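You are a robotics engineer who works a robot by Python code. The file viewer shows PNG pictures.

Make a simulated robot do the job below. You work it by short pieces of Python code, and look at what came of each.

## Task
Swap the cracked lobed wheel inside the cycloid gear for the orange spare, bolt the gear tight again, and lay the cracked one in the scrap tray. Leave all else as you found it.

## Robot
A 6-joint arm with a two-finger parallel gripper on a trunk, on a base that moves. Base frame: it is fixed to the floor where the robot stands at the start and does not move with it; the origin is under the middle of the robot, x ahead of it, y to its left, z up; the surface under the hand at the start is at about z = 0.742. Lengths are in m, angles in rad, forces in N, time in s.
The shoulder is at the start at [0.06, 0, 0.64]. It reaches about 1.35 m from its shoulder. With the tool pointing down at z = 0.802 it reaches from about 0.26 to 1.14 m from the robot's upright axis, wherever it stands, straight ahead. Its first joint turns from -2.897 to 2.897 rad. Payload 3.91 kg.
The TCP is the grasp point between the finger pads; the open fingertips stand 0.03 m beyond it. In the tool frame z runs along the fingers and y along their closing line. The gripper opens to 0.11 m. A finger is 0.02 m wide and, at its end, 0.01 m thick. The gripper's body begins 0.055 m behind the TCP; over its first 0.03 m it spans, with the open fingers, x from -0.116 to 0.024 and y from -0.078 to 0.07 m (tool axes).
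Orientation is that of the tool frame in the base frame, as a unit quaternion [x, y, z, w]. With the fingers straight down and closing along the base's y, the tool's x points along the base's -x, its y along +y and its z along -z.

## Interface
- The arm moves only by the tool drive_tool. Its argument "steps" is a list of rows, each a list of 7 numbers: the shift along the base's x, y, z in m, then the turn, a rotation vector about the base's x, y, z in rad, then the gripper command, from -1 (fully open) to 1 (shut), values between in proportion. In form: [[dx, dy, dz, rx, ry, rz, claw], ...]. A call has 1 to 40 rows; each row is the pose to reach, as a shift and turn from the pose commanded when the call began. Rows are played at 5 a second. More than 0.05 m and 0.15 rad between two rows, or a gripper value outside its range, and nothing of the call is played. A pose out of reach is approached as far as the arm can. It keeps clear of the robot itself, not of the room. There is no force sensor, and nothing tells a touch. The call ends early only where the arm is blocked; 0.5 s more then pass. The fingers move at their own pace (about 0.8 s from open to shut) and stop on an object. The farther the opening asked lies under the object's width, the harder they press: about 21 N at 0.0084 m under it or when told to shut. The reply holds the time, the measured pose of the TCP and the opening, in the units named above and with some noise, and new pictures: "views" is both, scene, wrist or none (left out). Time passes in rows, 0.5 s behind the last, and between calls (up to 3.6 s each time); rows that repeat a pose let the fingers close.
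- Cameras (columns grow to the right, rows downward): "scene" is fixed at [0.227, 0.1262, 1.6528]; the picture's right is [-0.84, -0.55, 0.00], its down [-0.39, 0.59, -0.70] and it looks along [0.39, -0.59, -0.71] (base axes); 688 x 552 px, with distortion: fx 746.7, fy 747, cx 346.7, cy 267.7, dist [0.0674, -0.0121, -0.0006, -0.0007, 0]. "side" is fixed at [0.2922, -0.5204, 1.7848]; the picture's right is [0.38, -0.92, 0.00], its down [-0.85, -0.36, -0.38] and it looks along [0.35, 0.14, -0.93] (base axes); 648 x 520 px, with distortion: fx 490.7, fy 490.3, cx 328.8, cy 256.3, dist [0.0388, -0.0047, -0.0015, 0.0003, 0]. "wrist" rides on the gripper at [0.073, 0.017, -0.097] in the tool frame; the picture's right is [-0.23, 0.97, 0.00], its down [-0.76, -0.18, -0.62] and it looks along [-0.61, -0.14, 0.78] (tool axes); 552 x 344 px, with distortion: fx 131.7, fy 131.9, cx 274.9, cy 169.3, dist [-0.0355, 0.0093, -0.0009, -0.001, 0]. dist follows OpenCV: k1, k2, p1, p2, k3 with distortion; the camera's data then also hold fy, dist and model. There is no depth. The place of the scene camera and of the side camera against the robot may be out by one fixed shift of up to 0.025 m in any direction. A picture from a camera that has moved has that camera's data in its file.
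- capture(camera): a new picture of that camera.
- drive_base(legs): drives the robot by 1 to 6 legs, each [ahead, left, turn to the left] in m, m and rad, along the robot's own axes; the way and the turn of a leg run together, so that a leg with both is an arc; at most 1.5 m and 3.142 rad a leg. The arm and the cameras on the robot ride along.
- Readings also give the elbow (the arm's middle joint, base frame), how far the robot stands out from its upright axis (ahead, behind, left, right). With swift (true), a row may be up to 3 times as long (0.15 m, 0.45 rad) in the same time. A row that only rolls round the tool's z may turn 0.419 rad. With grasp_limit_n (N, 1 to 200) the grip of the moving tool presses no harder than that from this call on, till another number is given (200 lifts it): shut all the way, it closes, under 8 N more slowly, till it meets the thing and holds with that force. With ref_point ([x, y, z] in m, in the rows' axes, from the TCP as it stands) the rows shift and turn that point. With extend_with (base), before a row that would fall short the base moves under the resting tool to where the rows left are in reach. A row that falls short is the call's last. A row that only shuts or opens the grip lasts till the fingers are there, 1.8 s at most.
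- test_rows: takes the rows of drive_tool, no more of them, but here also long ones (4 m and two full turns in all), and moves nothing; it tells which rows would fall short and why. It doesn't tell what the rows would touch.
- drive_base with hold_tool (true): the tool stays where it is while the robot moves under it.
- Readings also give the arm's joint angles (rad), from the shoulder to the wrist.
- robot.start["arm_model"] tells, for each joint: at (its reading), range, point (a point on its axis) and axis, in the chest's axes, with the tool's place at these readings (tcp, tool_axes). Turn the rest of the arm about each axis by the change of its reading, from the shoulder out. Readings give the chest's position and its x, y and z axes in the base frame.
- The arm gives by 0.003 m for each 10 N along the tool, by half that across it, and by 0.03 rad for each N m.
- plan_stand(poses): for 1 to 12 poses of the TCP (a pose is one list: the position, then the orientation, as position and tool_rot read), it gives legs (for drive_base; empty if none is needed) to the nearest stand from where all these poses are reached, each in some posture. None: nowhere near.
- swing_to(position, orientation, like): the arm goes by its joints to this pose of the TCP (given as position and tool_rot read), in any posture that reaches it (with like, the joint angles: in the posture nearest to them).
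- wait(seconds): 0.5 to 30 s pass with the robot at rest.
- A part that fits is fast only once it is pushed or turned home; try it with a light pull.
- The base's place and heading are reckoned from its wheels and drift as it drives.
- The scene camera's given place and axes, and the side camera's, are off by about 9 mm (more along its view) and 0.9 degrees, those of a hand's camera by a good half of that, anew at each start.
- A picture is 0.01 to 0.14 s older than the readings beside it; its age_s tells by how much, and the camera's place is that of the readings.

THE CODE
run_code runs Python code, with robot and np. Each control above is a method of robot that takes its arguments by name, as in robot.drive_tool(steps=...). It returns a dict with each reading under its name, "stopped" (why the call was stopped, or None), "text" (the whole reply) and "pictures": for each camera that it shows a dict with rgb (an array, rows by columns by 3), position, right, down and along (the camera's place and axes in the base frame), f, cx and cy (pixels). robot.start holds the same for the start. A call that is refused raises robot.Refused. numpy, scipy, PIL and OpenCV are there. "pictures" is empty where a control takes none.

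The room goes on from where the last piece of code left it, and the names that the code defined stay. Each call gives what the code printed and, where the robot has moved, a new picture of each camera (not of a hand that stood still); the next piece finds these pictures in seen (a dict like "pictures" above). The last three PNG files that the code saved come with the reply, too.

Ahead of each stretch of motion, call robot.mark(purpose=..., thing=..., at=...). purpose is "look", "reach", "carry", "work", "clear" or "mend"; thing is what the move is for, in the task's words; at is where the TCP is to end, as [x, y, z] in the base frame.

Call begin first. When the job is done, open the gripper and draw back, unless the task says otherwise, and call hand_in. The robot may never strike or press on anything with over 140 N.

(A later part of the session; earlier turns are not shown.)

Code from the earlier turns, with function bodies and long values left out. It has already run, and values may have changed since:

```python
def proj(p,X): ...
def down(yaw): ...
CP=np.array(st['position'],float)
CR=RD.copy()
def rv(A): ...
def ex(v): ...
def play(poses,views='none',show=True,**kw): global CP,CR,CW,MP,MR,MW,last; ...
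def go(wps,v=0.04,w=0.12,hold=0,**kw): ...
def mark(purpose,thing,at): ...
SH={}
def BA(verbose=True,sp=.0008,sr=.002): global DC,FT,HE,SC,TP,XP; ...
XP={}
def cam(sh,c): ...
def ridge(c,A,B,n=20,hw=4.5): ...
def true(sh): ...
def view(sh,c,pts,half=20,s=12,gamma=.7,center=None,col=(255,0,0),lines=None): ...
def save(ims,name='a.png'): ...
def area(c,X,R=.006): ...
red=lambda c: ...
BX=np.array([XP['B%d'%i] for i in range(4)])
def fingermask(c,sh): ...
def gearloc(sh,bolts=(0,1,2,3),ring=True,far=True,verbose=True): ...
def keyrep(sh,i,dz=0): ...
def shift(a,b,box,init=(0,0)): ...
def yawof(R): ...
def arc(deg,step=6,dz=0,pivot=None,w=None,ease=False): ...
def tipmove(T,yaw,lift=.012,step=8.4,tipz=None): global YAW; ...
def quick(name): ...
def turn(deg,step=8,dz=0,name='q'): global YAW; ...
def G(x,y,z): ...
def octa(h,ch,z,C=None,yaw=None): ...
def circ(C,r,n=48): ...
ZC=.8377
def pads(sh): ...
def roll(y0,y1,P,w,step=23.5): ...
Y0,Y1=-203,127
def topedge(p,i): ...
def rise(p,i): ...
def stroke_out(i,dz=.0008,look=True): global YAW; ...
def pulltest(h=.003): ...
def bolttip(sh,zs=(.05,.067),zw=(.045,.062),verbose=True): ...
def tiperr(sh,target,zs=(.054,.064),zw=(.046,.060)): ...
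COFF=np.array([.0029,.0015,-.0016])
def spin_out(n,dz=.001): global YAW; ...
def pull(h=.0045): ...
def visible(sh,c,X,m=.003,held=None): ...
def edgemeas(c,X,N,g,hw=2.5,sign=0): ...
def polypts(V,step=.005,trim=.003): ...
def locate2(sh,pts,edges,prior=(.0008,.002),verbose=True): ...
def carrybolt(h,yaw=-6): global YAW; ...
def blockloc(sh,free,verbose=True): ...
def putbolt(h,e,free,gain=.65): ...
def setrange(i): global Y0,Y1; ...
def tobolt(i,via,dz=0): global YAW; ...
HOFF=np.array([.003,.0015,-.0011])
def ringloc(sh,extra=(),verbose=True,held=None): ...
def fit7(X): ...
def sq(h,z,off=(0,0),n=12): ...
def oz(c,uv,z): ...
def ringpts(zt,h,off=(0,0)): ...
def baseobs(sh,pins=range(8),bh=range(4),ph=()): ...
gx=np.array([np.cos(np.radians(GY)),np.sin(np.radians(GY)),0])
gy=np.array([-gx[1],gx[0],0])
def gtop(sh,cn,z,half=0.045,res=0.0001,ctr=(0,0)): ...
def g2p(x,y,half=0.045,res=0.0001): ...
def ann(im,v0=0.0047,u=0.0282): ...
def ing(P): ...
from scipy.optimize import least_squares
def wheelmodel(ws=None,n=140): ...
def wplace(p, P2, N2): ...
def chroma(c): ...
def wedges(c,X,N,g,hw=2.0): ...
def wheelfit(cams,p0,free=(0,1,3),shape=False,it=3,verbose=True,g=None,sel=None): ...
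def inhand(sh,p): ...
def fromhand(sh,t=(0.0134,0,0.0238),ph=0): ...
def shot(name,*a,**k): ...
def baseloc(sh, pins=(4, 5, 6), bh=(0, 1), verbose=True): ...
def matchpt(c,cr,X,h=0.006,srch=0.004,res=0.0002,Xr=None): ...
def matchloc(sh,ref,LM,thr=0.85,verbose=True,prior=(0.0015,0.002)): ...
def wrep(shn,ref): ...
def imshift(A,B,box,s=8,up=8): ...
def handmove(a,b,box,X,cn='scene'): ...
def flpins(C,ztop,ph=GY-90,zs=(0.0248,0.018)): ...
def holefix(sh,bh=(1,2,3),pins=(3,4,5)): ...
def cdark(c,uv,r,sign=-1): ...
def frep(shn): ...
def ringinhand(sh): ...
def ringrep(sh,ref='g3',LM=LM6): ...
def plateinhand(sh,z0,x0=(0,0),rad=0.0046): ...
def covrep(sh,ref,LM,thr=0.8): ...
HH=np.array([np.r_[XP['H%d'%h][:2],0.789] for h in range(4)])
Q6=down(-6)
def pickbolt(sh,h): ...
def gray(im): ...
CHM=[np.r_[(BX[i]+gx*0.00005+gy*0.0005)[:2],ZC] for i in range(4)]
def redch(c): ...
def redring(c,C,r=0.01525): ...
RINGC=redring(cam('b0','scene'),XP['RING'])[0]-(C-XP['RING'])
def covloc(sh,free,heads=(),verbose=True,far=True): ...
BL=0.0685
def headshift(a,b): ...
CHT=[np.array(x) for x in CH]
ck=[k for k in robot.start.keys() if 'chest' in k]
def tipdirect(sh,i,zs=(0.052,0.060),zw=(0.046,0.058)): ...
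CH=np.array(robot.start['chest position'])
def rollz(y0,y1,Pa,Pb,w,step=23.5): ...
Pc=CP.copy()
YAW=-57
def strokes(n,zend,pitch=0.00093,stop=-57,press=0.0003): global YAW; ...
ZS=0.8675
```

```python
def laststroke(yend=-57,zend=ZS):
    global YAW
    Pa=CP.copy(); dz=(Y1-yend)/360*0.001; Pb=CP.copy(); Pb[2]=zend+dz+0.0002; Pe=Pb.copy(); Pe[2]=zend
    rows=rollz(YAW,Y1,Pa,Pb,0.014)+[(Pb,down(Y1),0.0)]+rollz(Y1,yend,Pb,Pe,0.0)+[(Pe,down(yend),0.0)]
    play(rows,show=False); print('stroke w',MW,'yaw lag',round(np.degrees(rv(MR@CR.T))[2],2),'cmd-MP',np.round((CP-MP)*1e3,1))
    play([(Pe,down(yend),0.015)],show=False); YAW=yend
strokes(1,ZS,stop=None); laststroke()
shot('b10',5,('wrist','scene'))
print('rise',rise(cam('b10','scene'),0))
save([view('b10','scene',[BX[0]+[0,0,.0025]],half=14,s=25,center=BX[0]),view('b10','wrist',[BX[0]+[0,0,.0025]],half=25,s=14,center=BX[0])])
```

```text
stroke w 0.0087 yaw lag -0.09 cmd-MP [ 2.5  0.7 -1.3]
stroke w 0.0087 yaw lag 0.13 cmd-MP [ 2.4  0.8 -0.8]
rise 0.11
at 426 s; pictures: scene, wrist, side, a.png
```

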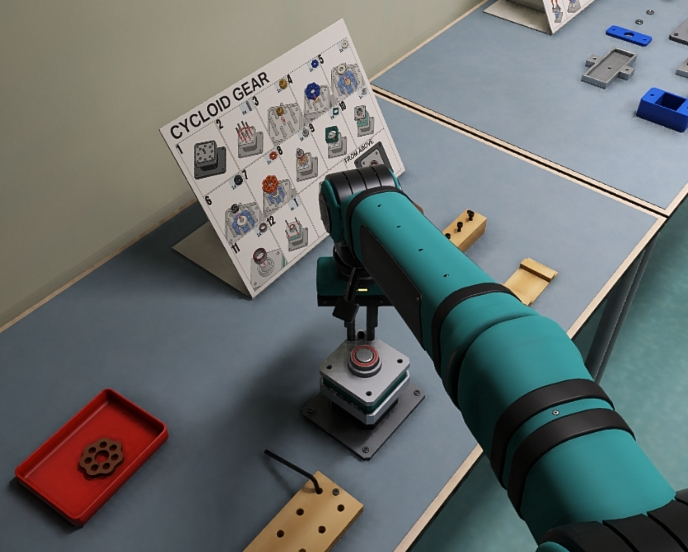

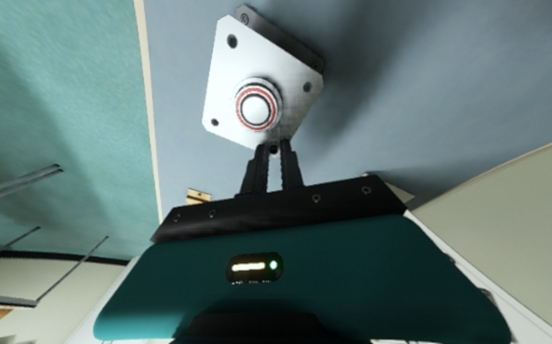

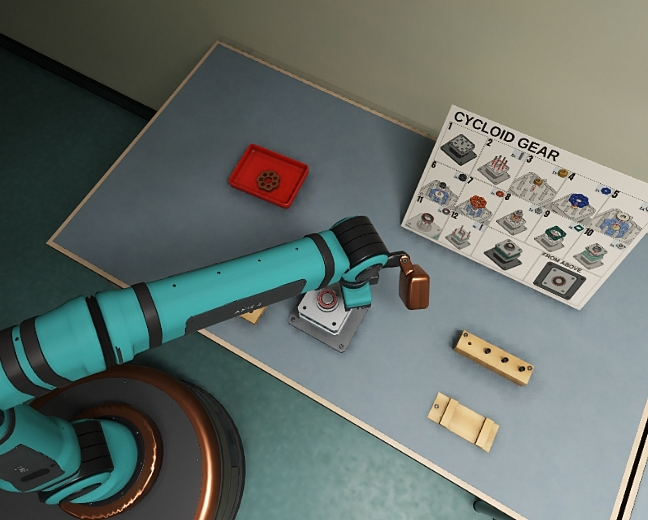

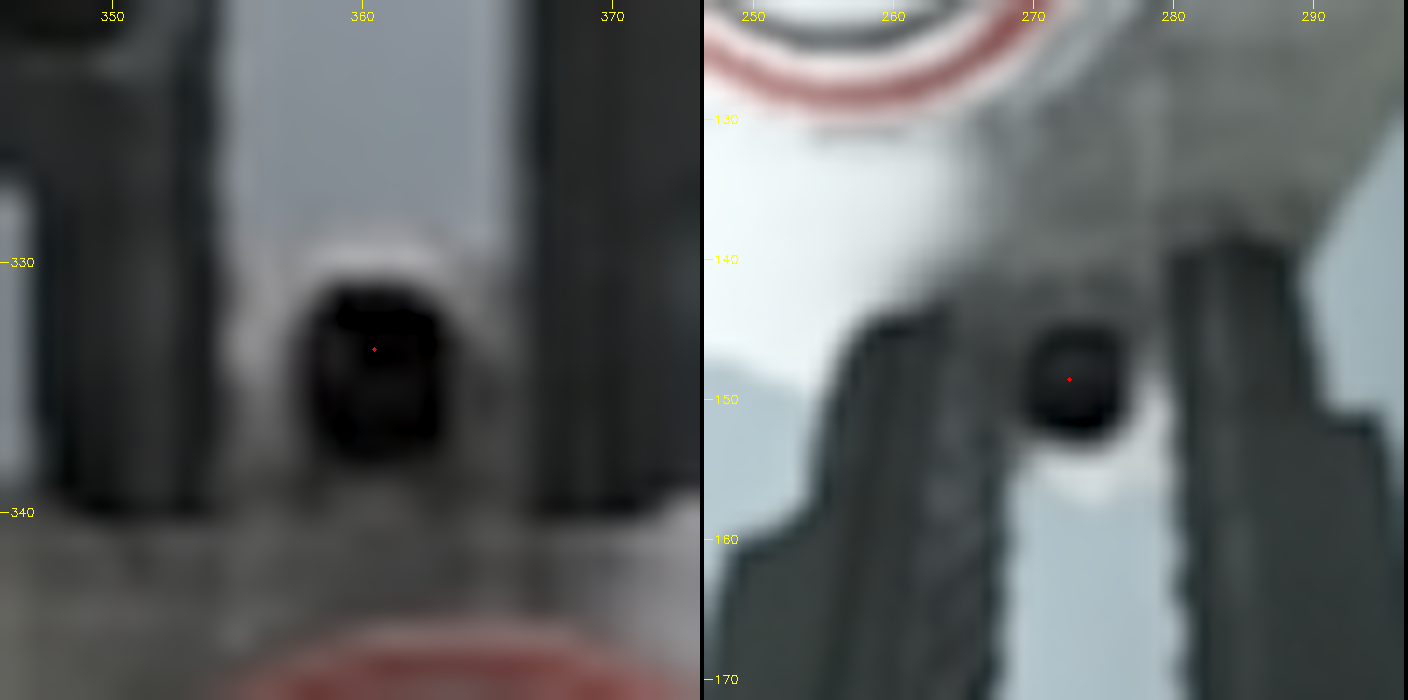

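```python
def toblock(h,zc=0.895):
    global YAW
    T=np.r_[XP['H%d'%h][:2],0.8160]
    mark('clear','bolts',CP+[0,0,.02])
    P0=CP.copy(); y0=YAW
    mark('reach','bolts',T)
    go([(np.r_[P0[:2],P0[2]+.010],down(y0+3),0.016,0.012),
        (np.r_[P0[0],P0[1]-.012,zc],down(y0+12),0.018,0.025),
        (np.r_[0.58,-0.54,zc],down(-15),0.018,0.045),
        (T+HOFF+np.array([0,.02,.035]),Q6,0.018,0.045),
        (T+HOFF+np.array([-.0005,0.0004,.011]),Q6,0.018,0.012)],w=0.14,hold=1)
    YAW=-6
    shot('k',4,('wrist',)); blockloc('k',list(range(h)))
    print(np.round((true('k')[0]-T)*1e3,1))
def fetch(h,i,free,heads,zc=0.935):
    P1=pickbolt('k',h)
    assert 0.0075<MW<0.0098
    mark('carry','bolts',np.r_[BX[i][:2],0.872])
    A=CHT[i]+np.array([0,0,BL+0.005])+COFF+np.array([0.0003,-0.0003,0])
    go([(P1+np.array([0,0,.012]),CR,0.0,0.008),(P1+np.array([0,0,.04]),CR,0.0,0.018),(P1+np.array([-.004,0.03,.095]),CR,0.0,0.035),
        (np.r_[A[0]+(0.58-A[0])*.2,-0.49,zc],CR,0.0,0.045),(np.r_[A[0],A[1]-.006,zc-.003],CR,0.0,0.03),(A+np.array([0,0,.007]),CR,0.0,0.012),(A,CR,0.0,0.005)],hold=1)
    shot('b3',6,('wrist','scene')); covloc('b3',free,heads); e=tipdirect('b3',i)
    P,R=true('b3')
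    save([view('b3','wrist',[P+R@np.array([0,0,z]) for z in(.0245,BL)]+CHT,half=40,s=12,center=P-[0,0,.06]),view('b3','scene',[P+R@np.array([0,0,z]) for z in(.0245,BL)]+CHT,half=26,s=18,center=P-[0,0,.055])])
    return e
toblock(1)
save([view('k','wrist',list(HH+[0,0,.0025])+[XP['H%d'%h] for h in range(4)],half=45,s=10,center=HH[1])])
```

```text
t 428.9 pos [ 0.5843 -0.7211  0.8257] err mm [-2.9 -1.5 -0.2] rot mrad [-0. -2. -3.] w 0.0181 q [0.942, 0.539, 0.0, 1.278, 0.003, 1.321, -0.836]
Traceback (most recent call last):
  File "code148", line 26, in <module>
    toblock(1)
    ~~~~~~~^^^
  File "code148", line 13, in toblock
    shot('k',4,('wrist',)); blockloc('k',list(range(h)))
                            ~~~~~~~~^^^^^^^^^^^^^^^^^^^^
  File "code67", line 6, in blockloc
    X=XP[k]
      ~~^^^
KeyError: 0
at 429 s; pictures: scene, wrist, side
```

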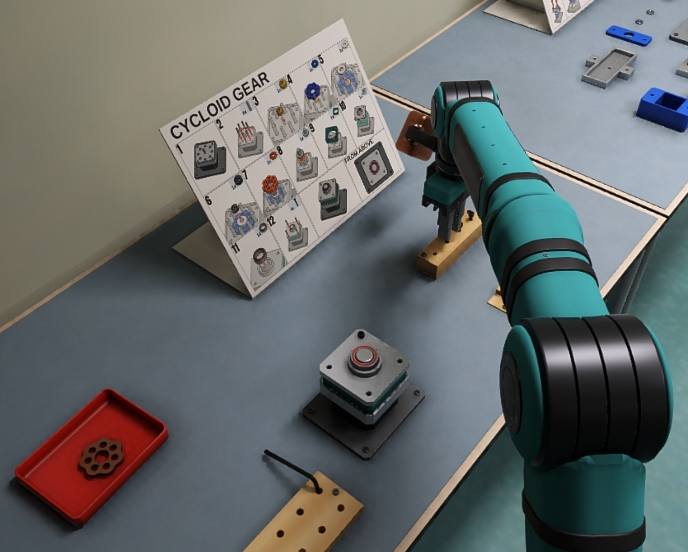

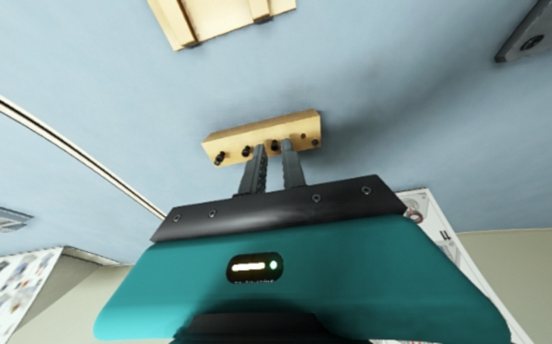

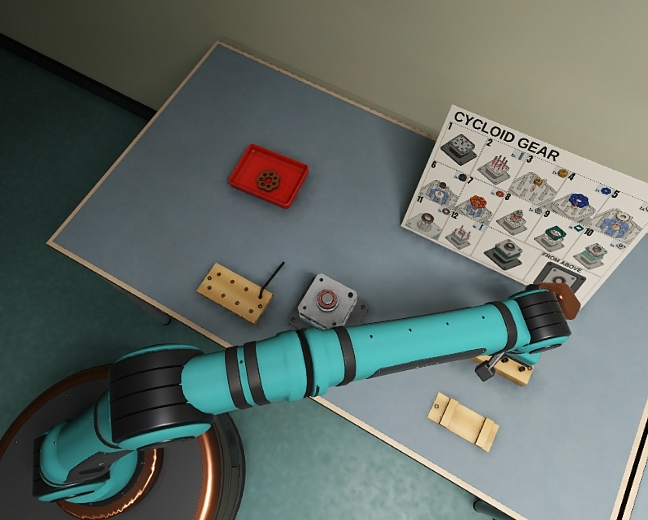

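```python
_bl=blockloc
def blockloc(sh,free,verbose=True): return _bl(sh,[f if isinstance(f,str) else 'H%d'%f for f in free],verbose)
blockloc('k',[0]); T=np.r_[XP['H1'][:2],0.8160]; d=(true('k')[0]-T)*1e3; print(np.round(d,1))
assert np.abs(d[:2]).max()<2
e=fetch(1,2,(1,3),())
```

```text
locate [-0.2 -0.6 -1.2 -0.3  0.1  1. ] n 1 [53] rms 0.85
[-1.5 -0.3 10.3]
t 430.9 pos [ 0.5861 -0.7204  0.8164] err mm [-2.1 -1.1  0.8] rot mrad [ 2.  2. -3.] w 0.0088 q [0.941, 0.545, 0.0, 1.286, 0.0, 1.307, -0.834]
t 434.9 pos [ 0.5114 -0.3548  0.9106] err mm [-2.7 -1.2  1. ] rot mrad [ 4.  2. -3.] w 0.0087 q [0.667, -0.019, 0.0, 1.885, 0.003, 1.276, -0.56]
locate [ 0.4 -0.7 -0.5  0.5 -0.9 -2.5] res [[0.4, -0.5], [-2.8, 3.1]]
b3 shank-hole (gear xy) [ 0.41 -0.66] hand-hole [ 0.5  -1.41] tip above cover 4.9 cmd-true [ 2.9  2.7 -1.5] w 4.7
at 435 s; pictures: scene, wrist, side, a.png
```

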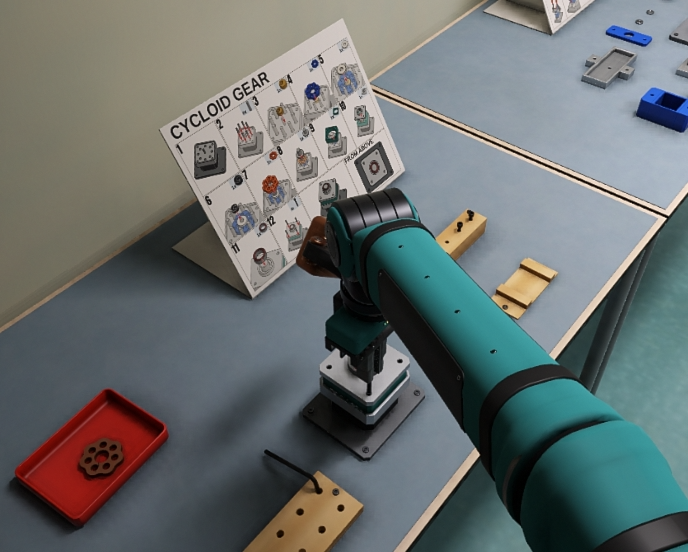

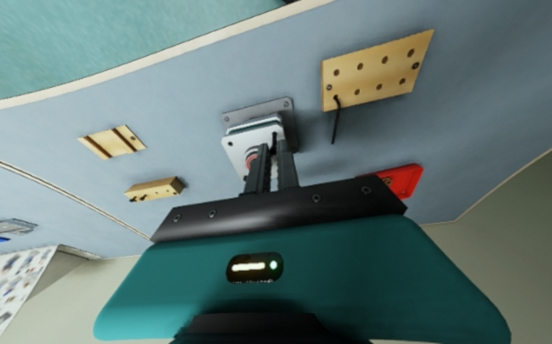

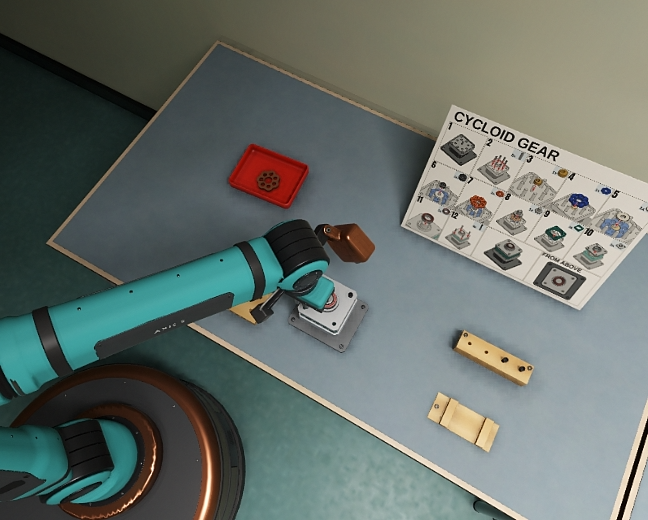

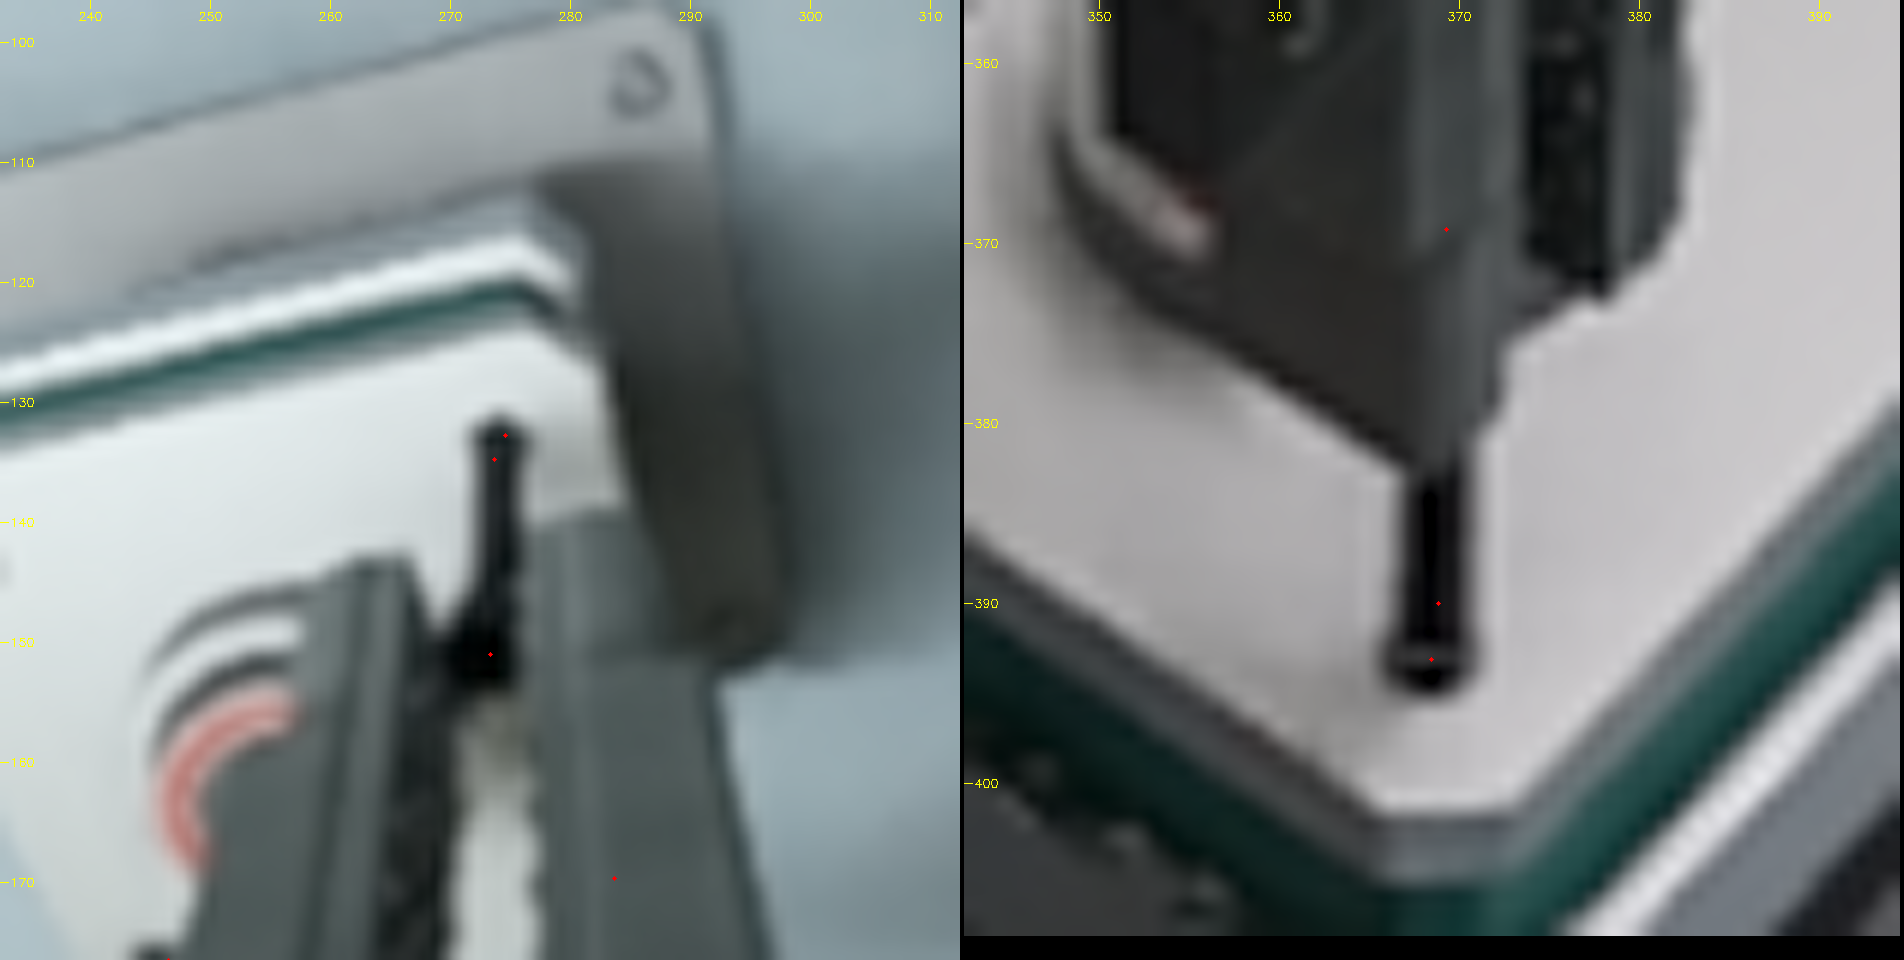

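```python
COVC=np.array([0.00005,0.0005]); CHW=0.0457
def covedges(hw=CHW):
    Xs=[];Ns=[]
    for n in [(-1,0),(1,0),(0,1),(0,-1)]:
        n=np.array(n,float); t=np.array([-n[1],n[0]])
        for s in np.linspace(-.038,.038,20):
            q=COVC+n*hw+t*s; Xs.append(G(q[0],q[1],ZC)); Ns.append(gx*n[0]+gy*n[1])
    return np.array(Xs),np.array(Ns)
def infing(uv,w=0.009):
    uv=np.reshape(uv,(-1,2)); u,v=uv[:,0],uv[:,1]; ex_=(w-0.009)*500
    return ((v>136)&(u>256-ex_-(v-140)*0.42)&(u<290+ex_+(v-140)*0.3))|(v>186-(u-290)*0.14)
def covloc2(sh,free,heads=(),verbose=True,pl=(1,2,3,4,5),ringok=True,hw=CHW,extra=None):
    TP.pop(sh,None); P0,R0=true(sh); c0=cam(sh,'wrist'); x=np.zeros(6); w=SH[sh]['MW']
    def camx(x):
        Rd=ex(x[3:]); c=dict(c0); c['position']=P0+x[:3]+Rd@(c0['position']-P0)
        for k in('right','down','along'): c[k]=Rd@np.array(c0[k])
        return c
    g=gray(c0); Xe,Ne=covedges(hw)
    for it in range(3):
        c=camx(x); pts=[]
        for X,r,s in [(CHM[i],.0048,.2) for i in free]+[(X,.0065,.3) for X in heads]+[(XP['P%d'%k],.0058,.5) for k in pl]:
            uv=np.ravel(proj(c,X)); d=np.linalg.norm(X-c['position'])
            if (X-c['position'])@c['along']<0.05 or not(8<uv[0]<544 and 8<uv[1]<336) or infing(uv,w)[0] or infing(uv+[4,3],w)[0] or infing(uv+[-4,3],w)[0]: continue
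            b=cdark(c,uv,r*c['f']/d*(1.25 if X[2]<.8 else 1))
            if np.linalg.norm(b-uv)<3: pts.append((X,b,s))
        if ringok:
            C,dr,n=redring(c,RINGC)
            if n>22: pts.append((RINGC,np.ravel(proj(c,C)),0.15))
        m,nv,ok=wedges(c,Xe,Ne,g,hw=2.5 if it==0 else 1.5); ok&=~infing(proj(c,Xe),w)
        if extra is not None: ok&=extra(np.reshape(proj(c,Xe),(-1,2)))
        def f(x):
            c=camx(x)
            r=[(np.ravel(proj(c,X))-b)/s for X,b,s in pts]+[np.sum((np.reshape(proj(c,Xe),(-1,2))-m)*nv,1)[ok]/0.6,x[:3]/.0012,x[3:]/.002]
            return np.concatenate(r)
        s_=least_squares(f,x,loss='soft_l1',x_scale=1e-3); x=s_.x
    TP[sh]=(P0+x[:3],ex(x[3:])@R0)
    if verbose:
        n=2*len(pts); ee=s_.fun[n:-6]*.6; sd=np.repeat(np.arange(4),20)[ok]
        print('loc',np.round(x*1e3,1),'pts',np.round(s_.fun[:n],1).reshape(-1,2).tolist(),'edges',[(int((sd==k).sum()),round(float(np.median(ee[sd==k])),2)) for k in range(4) if (sd==k).any()])
print(TP['b6'])
covloc2('b6',(1,2,3)); print(true('b6')[0])
covloc2('b4',(1,2,3)); tipdirect('b4',0)
covloc2('b3',(1,)); e=tipdirect('b3',2); print(np.ravel(proj(cam('b3','wrist'),CHM[2])))
```

```text
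(array([ 0.5699, -0.4294,  0.8728]), array([[-0.9943,  0.1062, -0.0021],
       [ 0.1062,  0.9943,  0.0033],
       [ 0.0024,  0.003 , -1.    ]]))
loc [-0.9 -1.4  0.   0.7  0.5 -0.1] pts [[1.1, 0.2], [5.3, -0.7], [3.2, 0.1], [0.6, 0.7], [-0.6, 2.0]] edges [(20, 0.03), (1, -0.22), (20, -0.25), (14, -0.01)]
[ 0.5699 -0.4296  0.872 ]
loc [-1.4 -0.8 -0.3  1.4  0.6 -2. ] pts [[0.5, -0.4], [3.1, -0.3], [2.2, -0.7], [0.8, 0.0], [0.5, 0.8], [-0.3, 2.1]] edges [(20, 0.03), (4, 0.01), (20, -0.3), (18, -0.01)]
b4 shank-hole (gear xy) [ 0.33 -0.41] hand-hole [-0.98 -0.72] tip above cover 0.8 cmd-true [ 4.   1.5 -0.9] w 4.1
loc [-0.2  0.2 -0.1  1.3  0.  -0.7] pts [[0.2, -0.3], [0.2, 0.0], [0.3, -0.0], [-0.2, 0.3], [0.5, -0.2], [0.3, -0.2]] edges [(20, -0.02), (3, -0.61), (19, -0.0)]
b3 shank-hole (gear xy) [-0.36  0.25] hand-hole [-0.22 -0.53] tip above cover 5.4 cmd-true [ 3.5  1.8 -2. ] w 4.6
[274.228  133.2943]
at 435 s; pictures: none, as the robot has not moved
```

```python
def feed(i,e,free,heads=(),src='b3'):
    P,R=true(src); gap=P[2]-BL-ZC
    if np.hypot(*e)>0.00055:
        P1=CP-0.7*(gx*e[0]+gy*e[1])+np.array([0,0,-(gap-.002)])
        go([(P1,CR,0.0)],v=0.002,show=False)
        shot('b4',6,('wrist','scene')); covloc2('b4',free,heads); e=tipdirect('b4',i); src='b4'
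        P,R=true(src); gap=P[2]-BL-ZC
        if np.hypot(*e)>0.0007: print('still off'); return False
    P1=CP-0.5*(gx*e[0]+gy*e[1])
    go([(P1+np.array([0,0,-min(gap,.003)]),CR,0.0,0.003),(P1+np.array([0,0,-gap-.004]),CR,0.0,0.003)],show=False)
    shot('b5',4,('wrist','scene')); covloc2('b5',free,heads,verbose=False); P,R=true('b5')
    hs=headshift(src,'b5'); print('cmd-true',np.round((CP-P)*1e3,1),'cmd-MP',np.round((CP-MP)*1e3,1),hs)
    if np.abs(hs[0]).max()>0.4 or (CP-MP)[2]<-0.0033: print('caught?'); return False
    hd=(P+R@np.array([0,0,.027]))-(BX[i]+gy*0.0001); P1=CP.copy(); P1[:2]-=0.6*hd[:2]; P1[2]=0.8692
    go([(P1+np.array([0,0,.006]),CR,0.0,0.008),(P1,CR,0.0,0.003)],show=False)
    shot('b6',5,('wrist','scene')); covloc2('b6',free,heads,verbose=False); P,R=true('b6')
    print('hand-axis',np.round(ing(P+R@np.array([0,0,.027]))*1e3-ing(BX[i])*1e3,2)[:2],round(P[2],4),'cmd-true',np.round((CP-P)*1e3,1),'cmd-MP',np.round((CP-MP)*1e3,1),headshift('b5','b6'))
    return P[2]<0.8745
def start(i):
    global YAW
    setrange(i); mark('work','bolts',np.r_[BX[i][:2],0.8693])
    Pc=CP.copy(); Pe=Pc+[0,0,-.0006]
    play(rollz(-6,Y0,Pc,Pe,0.0)+[(Pe,down(Y0),0.0)],show=False); print(MW,np.round((CP-MP)*1e3,1))
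    play([(Pe+[0,0,.001],CR,0.0),(Pe+[0,0,.001],CR,0.014)]+rollz(Y0,-57,Pe+[0,0,.001],Pe+[0,0,.001],0.014),show=False); YAW=-57
    return look(i)
def look(i):
    shot('b8',5,('wrist','scene')); r=None
    try: r=rise(cam('b8','scene'),i)
    except Exception as ee: print(ee)
    print('rise',r)
    save([view('b8','scene',[BX[i]+[0,0,.0025]],half=14,s=25,center=BX[i]),view('b8','wrist',[BX[i]+[0,0,.0025]],half=25,s=14,center=BX[i])])
    return r
ok=feed(2,e,(1,))
if ok: start(2)
```

```text
cmd-true [ 3.1  2.  -2.3] cmd-MP [ 1.2  1.2 -1.6] (array([ 0.125, -0.375]), 0.988)
hand-axis [-0.32 -0.23] 0.8724 cmd-true [ 3.6  2.  -3.2] cmd-MP [ 2.3  0.3 -2.8] (array([-0.375, -0.625]), 0.753)
range -206.07207114748562 129.10823900404597
0.0087 [ 2.4  1.2 -2.9]
rise 4.07
at 443 s; pictures: scene, wrist, side, a.png
```

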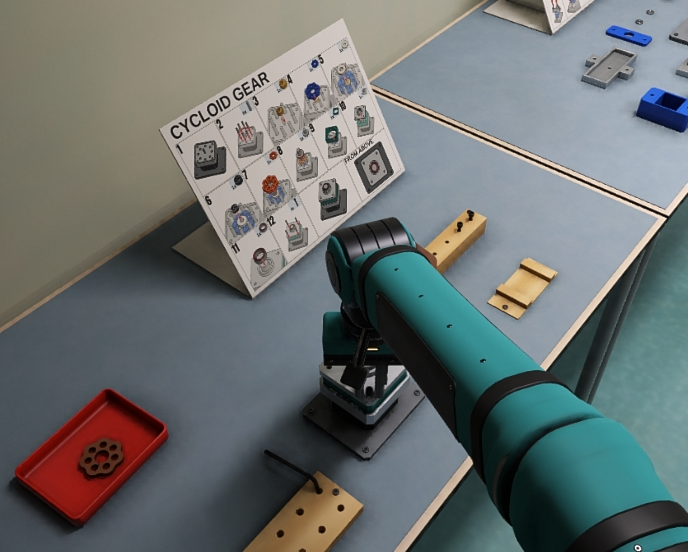

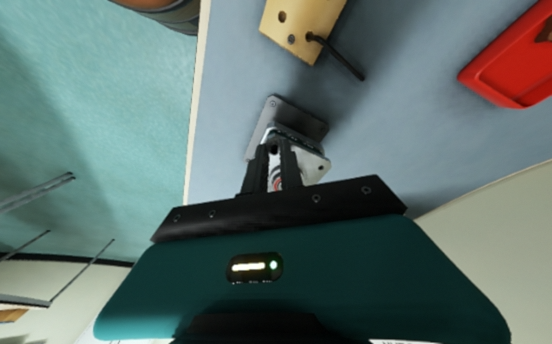

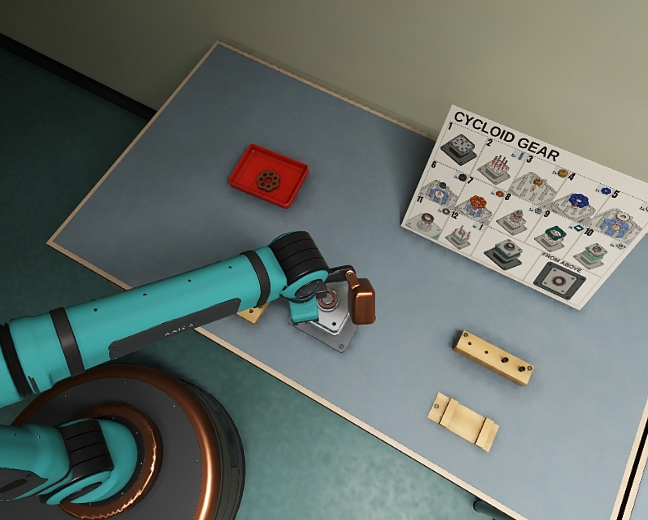

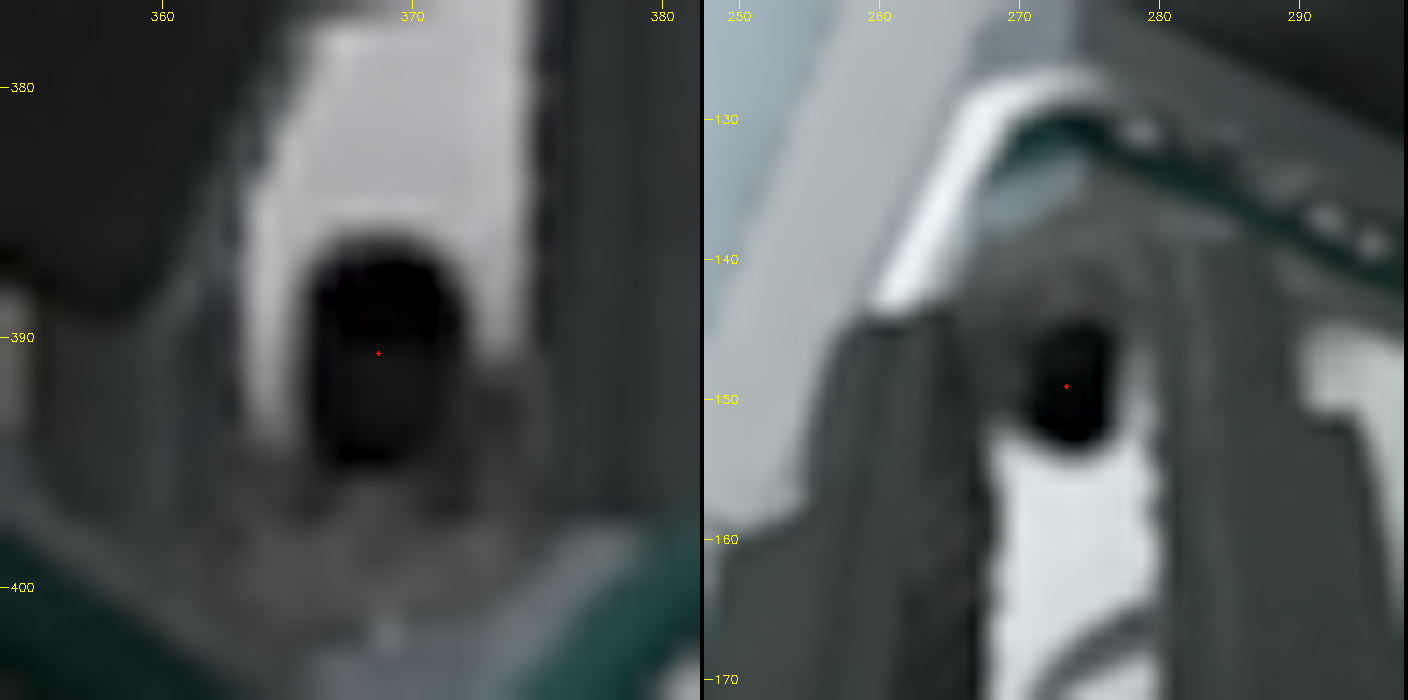

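```python
strokes(1,ZS+0.0004,stop=None,press=0.0008); strokes(1,ZS)
r=look(2)
```

```text
stroke w 0.0084 yaw lag -0.28 cmd-MP [ 3.2  1.1 -2.9]
stroke w 0.0091 yaw lag -0.05 cmd-MP [ 3.4  1.  -1.2]
rise 2.09
at 459 s; pictures: scene, wrist, side, a.png
```

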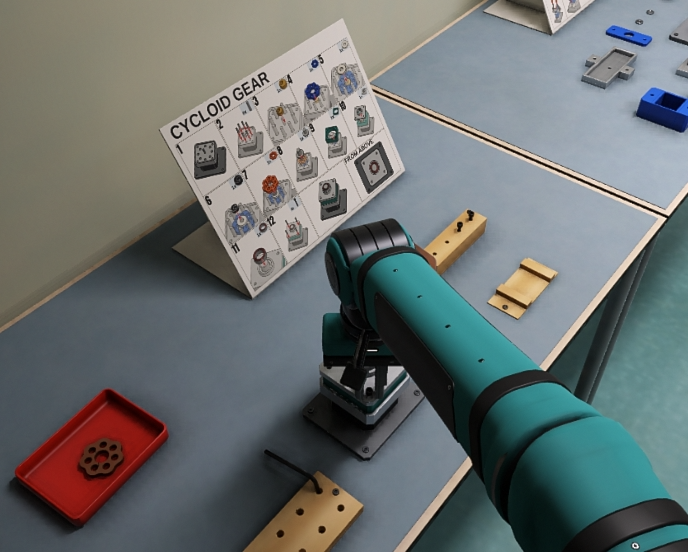

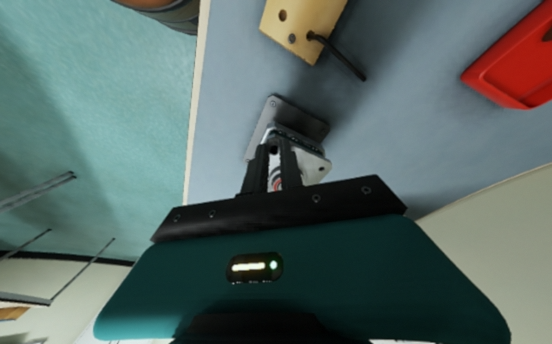

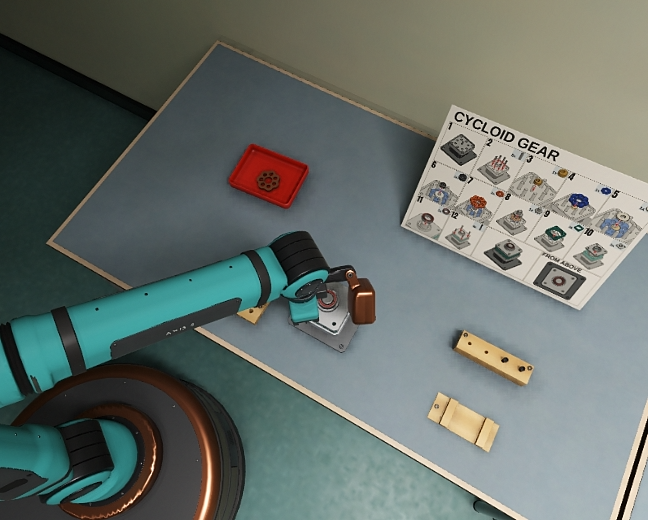

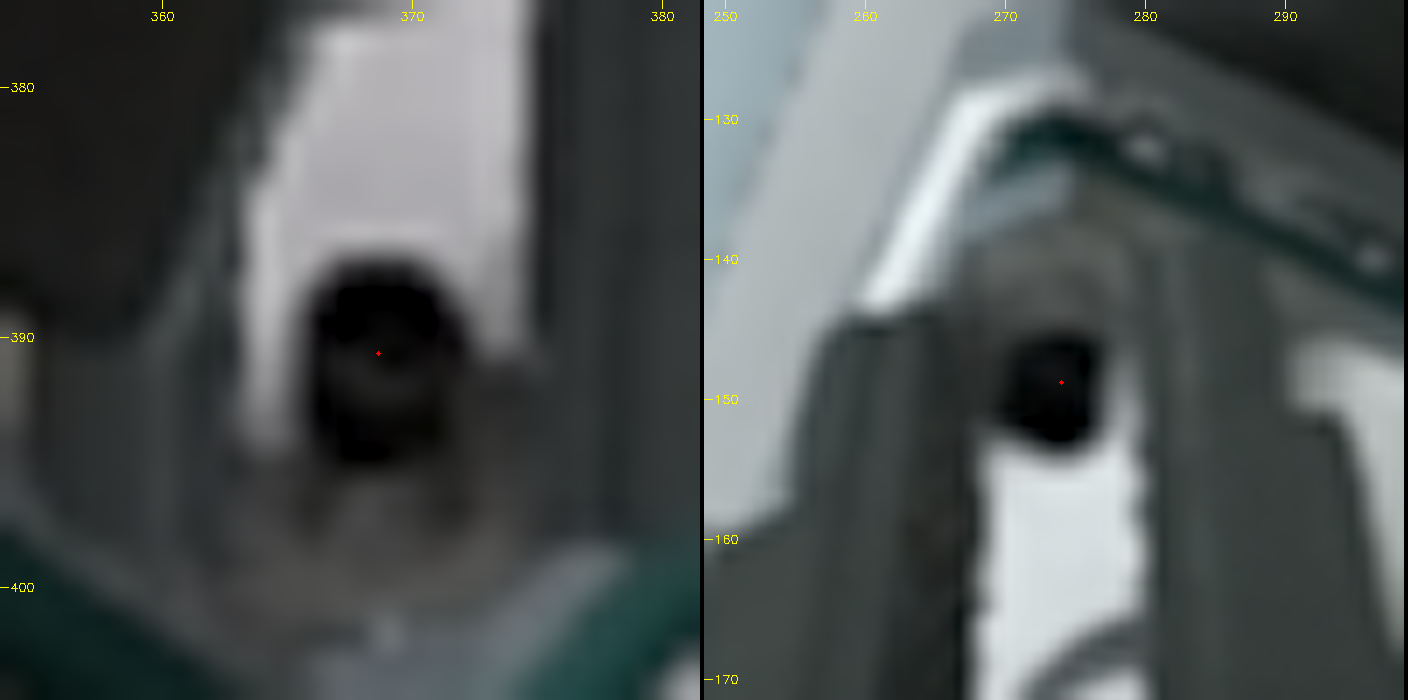

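```python
strokes(2,ZS)
r=look(2)
```

```text
stroke w 0.0089 yaw lag -0.17 cmd-MP [ 2.   1.3 -1.8]
stroke w 0.0088 yaw lag -0.17 cmd-MP [ 1.6  1.4 -2.1]
rise 0.11
at 476 s; pictures: scene, wrist, side, a.png
```

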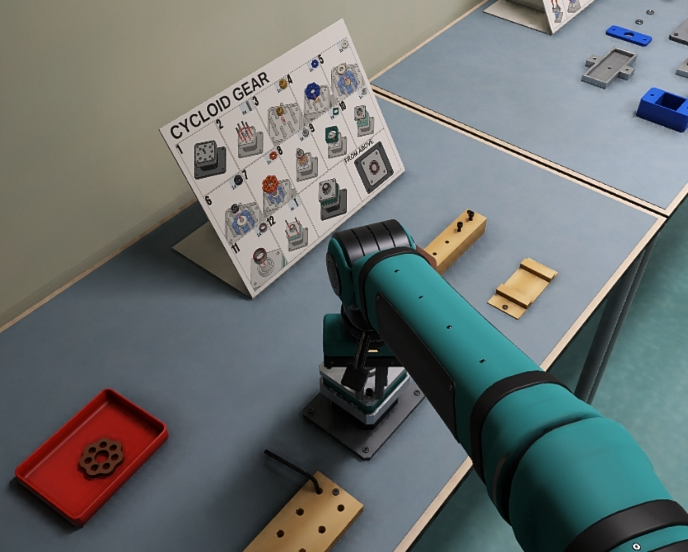

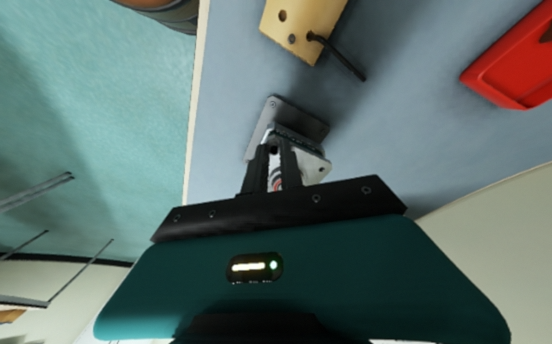

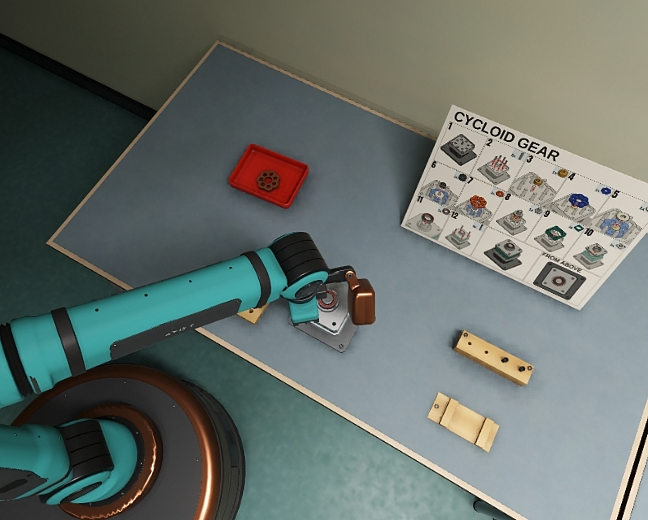

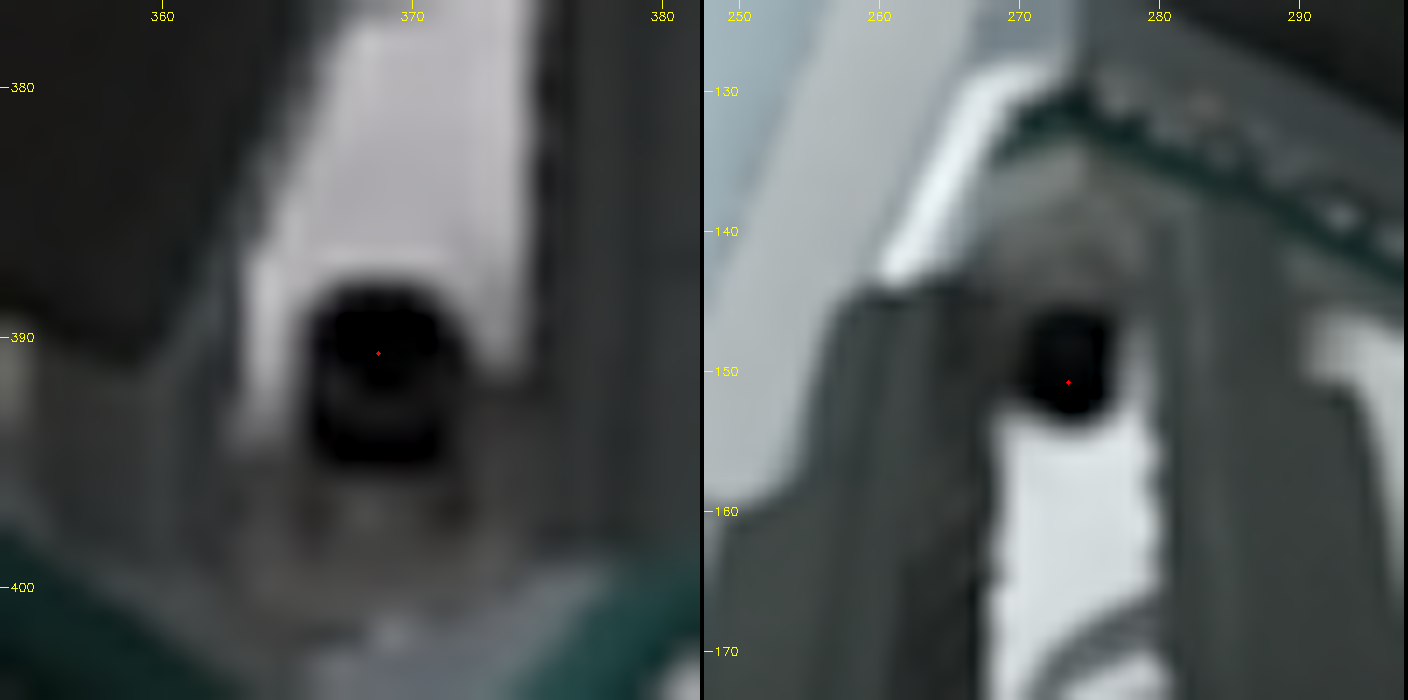

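```python
def fetch(h,i,free,heads,zc=0.935):
    P1=pickbolt('k',h)
    assert 0.0075<MW<0.0098
    mark('carry','bolts',np.r_[BX[i][:2],0.872])
    A=CHT[i]+np.array([0,0,BL+0.005])+np.array([0.0035,0.0014,-0.0019])
    if i==1: mid=[(np.r_[A[0]+.012,-0.50,0.922],CR,0.0,0.045),(A+np.array([0,-.003,.009]),CR,0.0,0.025)]
    else: mid=[(np.r_[0.587,-0.49,0.928],CR,0.0,0.045),(A+np.array([0.002,-.006,.012]),CR,0.0,0.03)]
    go([(P1+np.array([0,0,.012]),CR,0.0,0.008),(P1+np.array([0,0,.04]),CR,0.0,0.018),(P1+np.array([-.004,0.03,.09]),CR,0.0,0.035)]+mid+[(A,CR,0.0,0.005)],hold=1)
    shot('b3',6,('wrist','scene')); covloc2('b3',free,heads); e=tipdirect('b3',i)
    P,R=true('b3')
    save([view('b3','wrist',[P+R@np.array([0,0,z]) for z in(.0245,BL)]+CHM,half=40,s=12,center=P-[0,0,.06]),view('b3','scene',[P+R@np.array([0,0,z]) for z in(.0245,BL)]+CHM,half=26,s=18,center=P-[0,0,.055])])
    return e
toblock(2,0.90)
d=(true('k')[0]-np.r_[XP['H2'][:2],0.816])*1e3
shot('kk',3,('scene',)); print('rise',[rise(cam('kk','scene'),i) for i in (0,2)])
assert np.abs(d[:2]).max()<2.2
e=fetch(2,1,(3,),(BX[2],))
```

```text
t 479.8 pos [ 0.5806 -0.7563  0.8274] err mm [-2.8 -0.9  1.5] rot mrad [ 2.  2. -1.] w 0.018 q [0.969, 0.59, 0.0, 1.19, 0.0, 1.358, -0.862]
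locate [-0.4 -0.3  0.  -0.6  0.2  1.6] n 2 [50] rms 0.71
[-1.8 -0.8 11.2]
rise [np.float64(-0.11), np.float64(0.11)]
t 481.8 pos [ 0.5824 -0.7559  0.8145] err mm [-2.2 -1.  -0.2] rot mrad [ 4.  4. -1.] w 0.0086 q [0.967, 0.595, 0.0, 1.203, 0.0, 1.342, -0.86]
t 485.4 pos [ 0.5059 -0.4215  0.9088] err mm [-1.1 -1.3 -0.5] rot mrad [ 4.  4. -1.] w 0.0086 q [0.759, 0.045, 0.0, 1.815, 0.0, 1.281, -0.653]
loc [ 0.2 -1.   0.3  1.7  0.5  1. ] pts [[3.3, 1.9], [-0.3, -2.0], [0.5, -0.2], [0.2, 0.2], [0.0, -0.0], [0.4, -0.3], [0.1, -0.1], [-0.4, -0.0]] edges [(20, -0.08), (12, -0.14), (11, -0.19), (2, -0.15)]
b3 shank-hole (gear xy) [ 0.06 -1.17] hand-hole [ 0.75 -0.86] tip above cover 3.7 cmd-true [ 2.8  2.4 -0.6] w 4.6
at 485 s; pictures: scene, wrist, side, a.png
```

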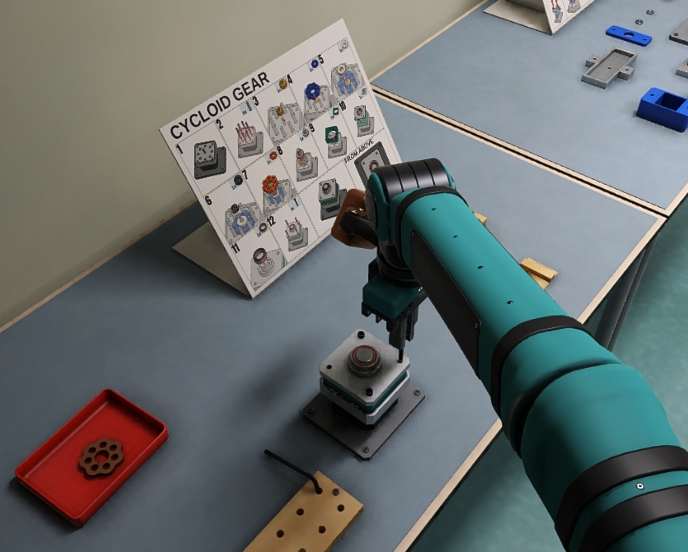

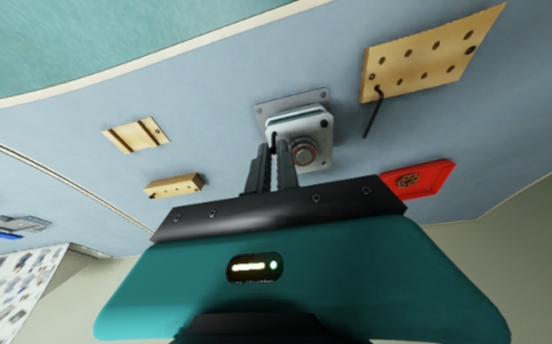

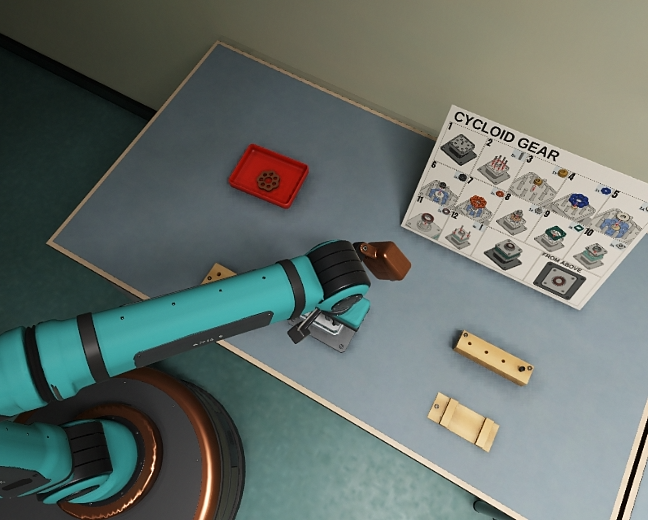

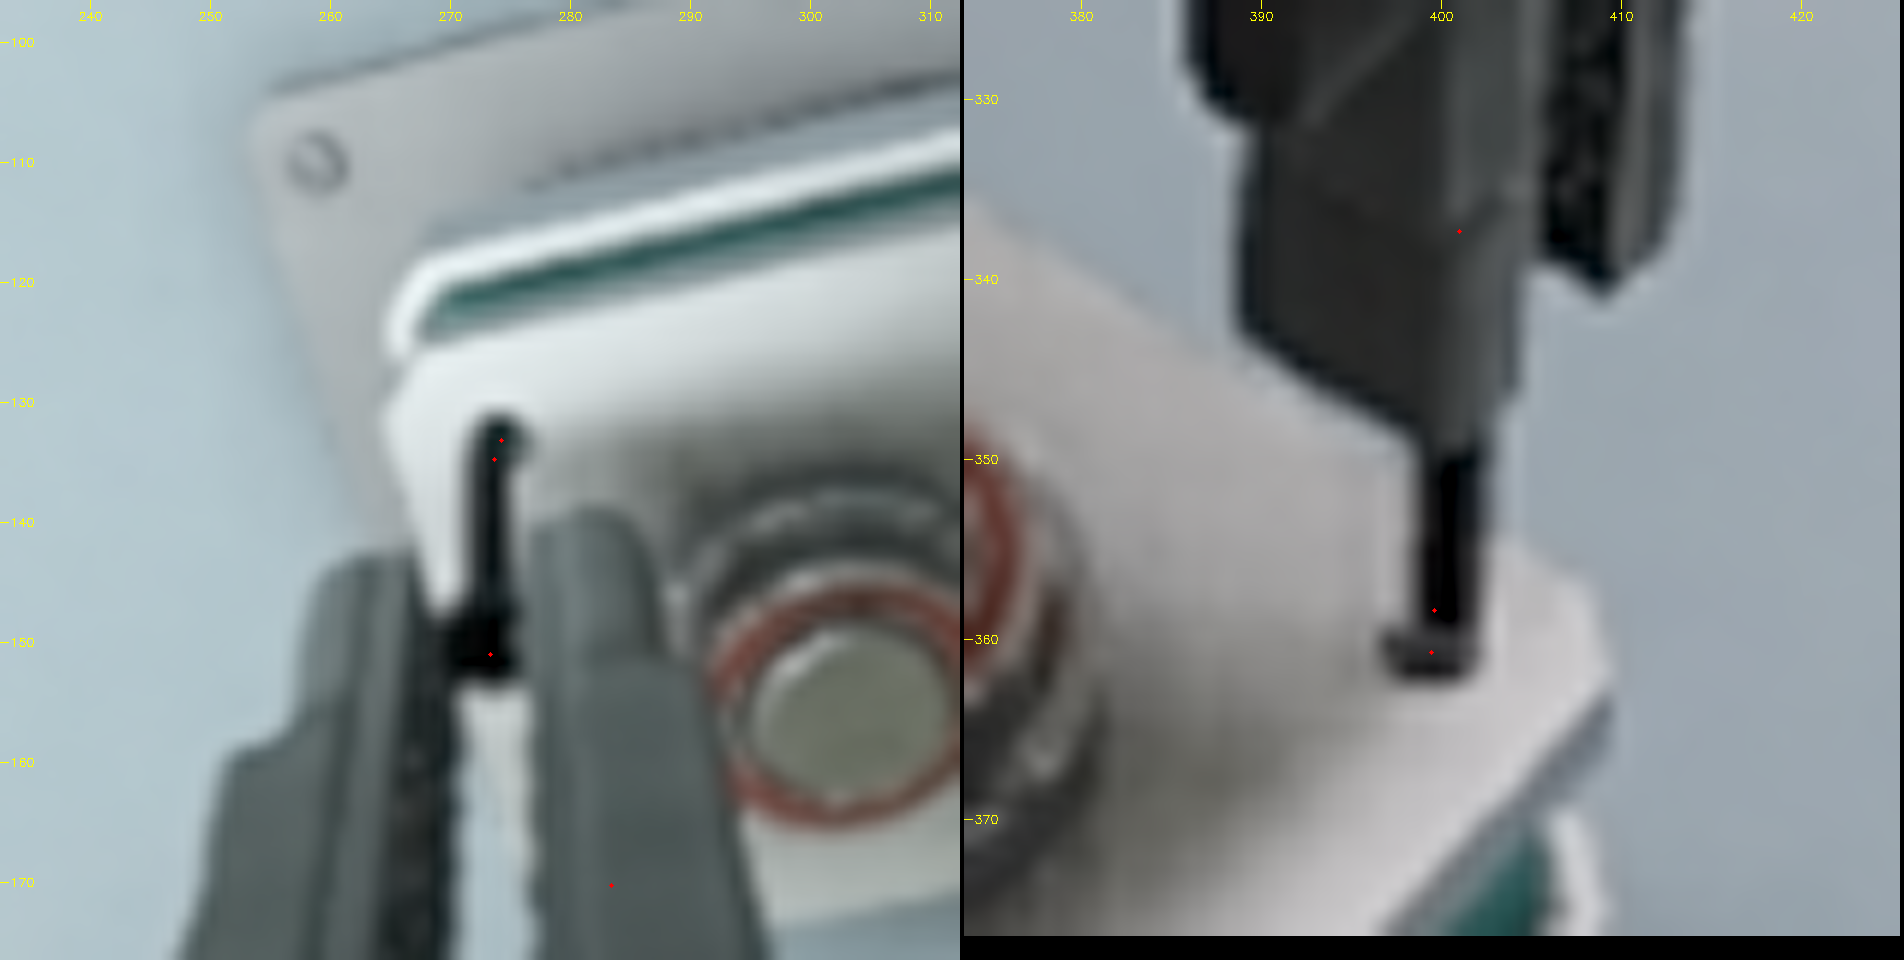

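```python
ok=feed(1,e,(3,),(BX[2],))
if ok: start(1)
```

```text
loc [ 0.  -0.6 -1.2  0.9 -0.1  0.4] pts [[2.5, 0.6], [-0.7, -2.4], [0.4, 0.0], [0.2, 0.2], [0.2, -0.1], [0.2, 0.1], [-0.0, 0.4], [-0.1, 0.0]] edges [(20, -0.06), (12, -0.17), (12, -0.16), (2, -0.1)]
b4 shank-hole (gear xy) [-0.17 -0.29] hand-hole [ 0.62 -0.04] tip above cover 2.2 cmd-true [ 2.8  2.4 -0.8] w 4.4
cmd-true [ 3.4  2.3 -1.3] cmd-MP [ 1.3  2.  -1.3] (array([0., 0.]), 0.999)
hand-axis [-0.2  -0.36] 0.8719 cmd-true [ 3.8  2.9 -2.7] cmd-MP [ 2.7  1.8 -2.8] (array([0.   , 1.125]), 0.859)
range -211.4247604511284 123.7555497004032
0.0086 [ 3.2  2.3 -1.2]
rise 3.9
at 493 s; pictures: scene, wrist, side, a.png
```

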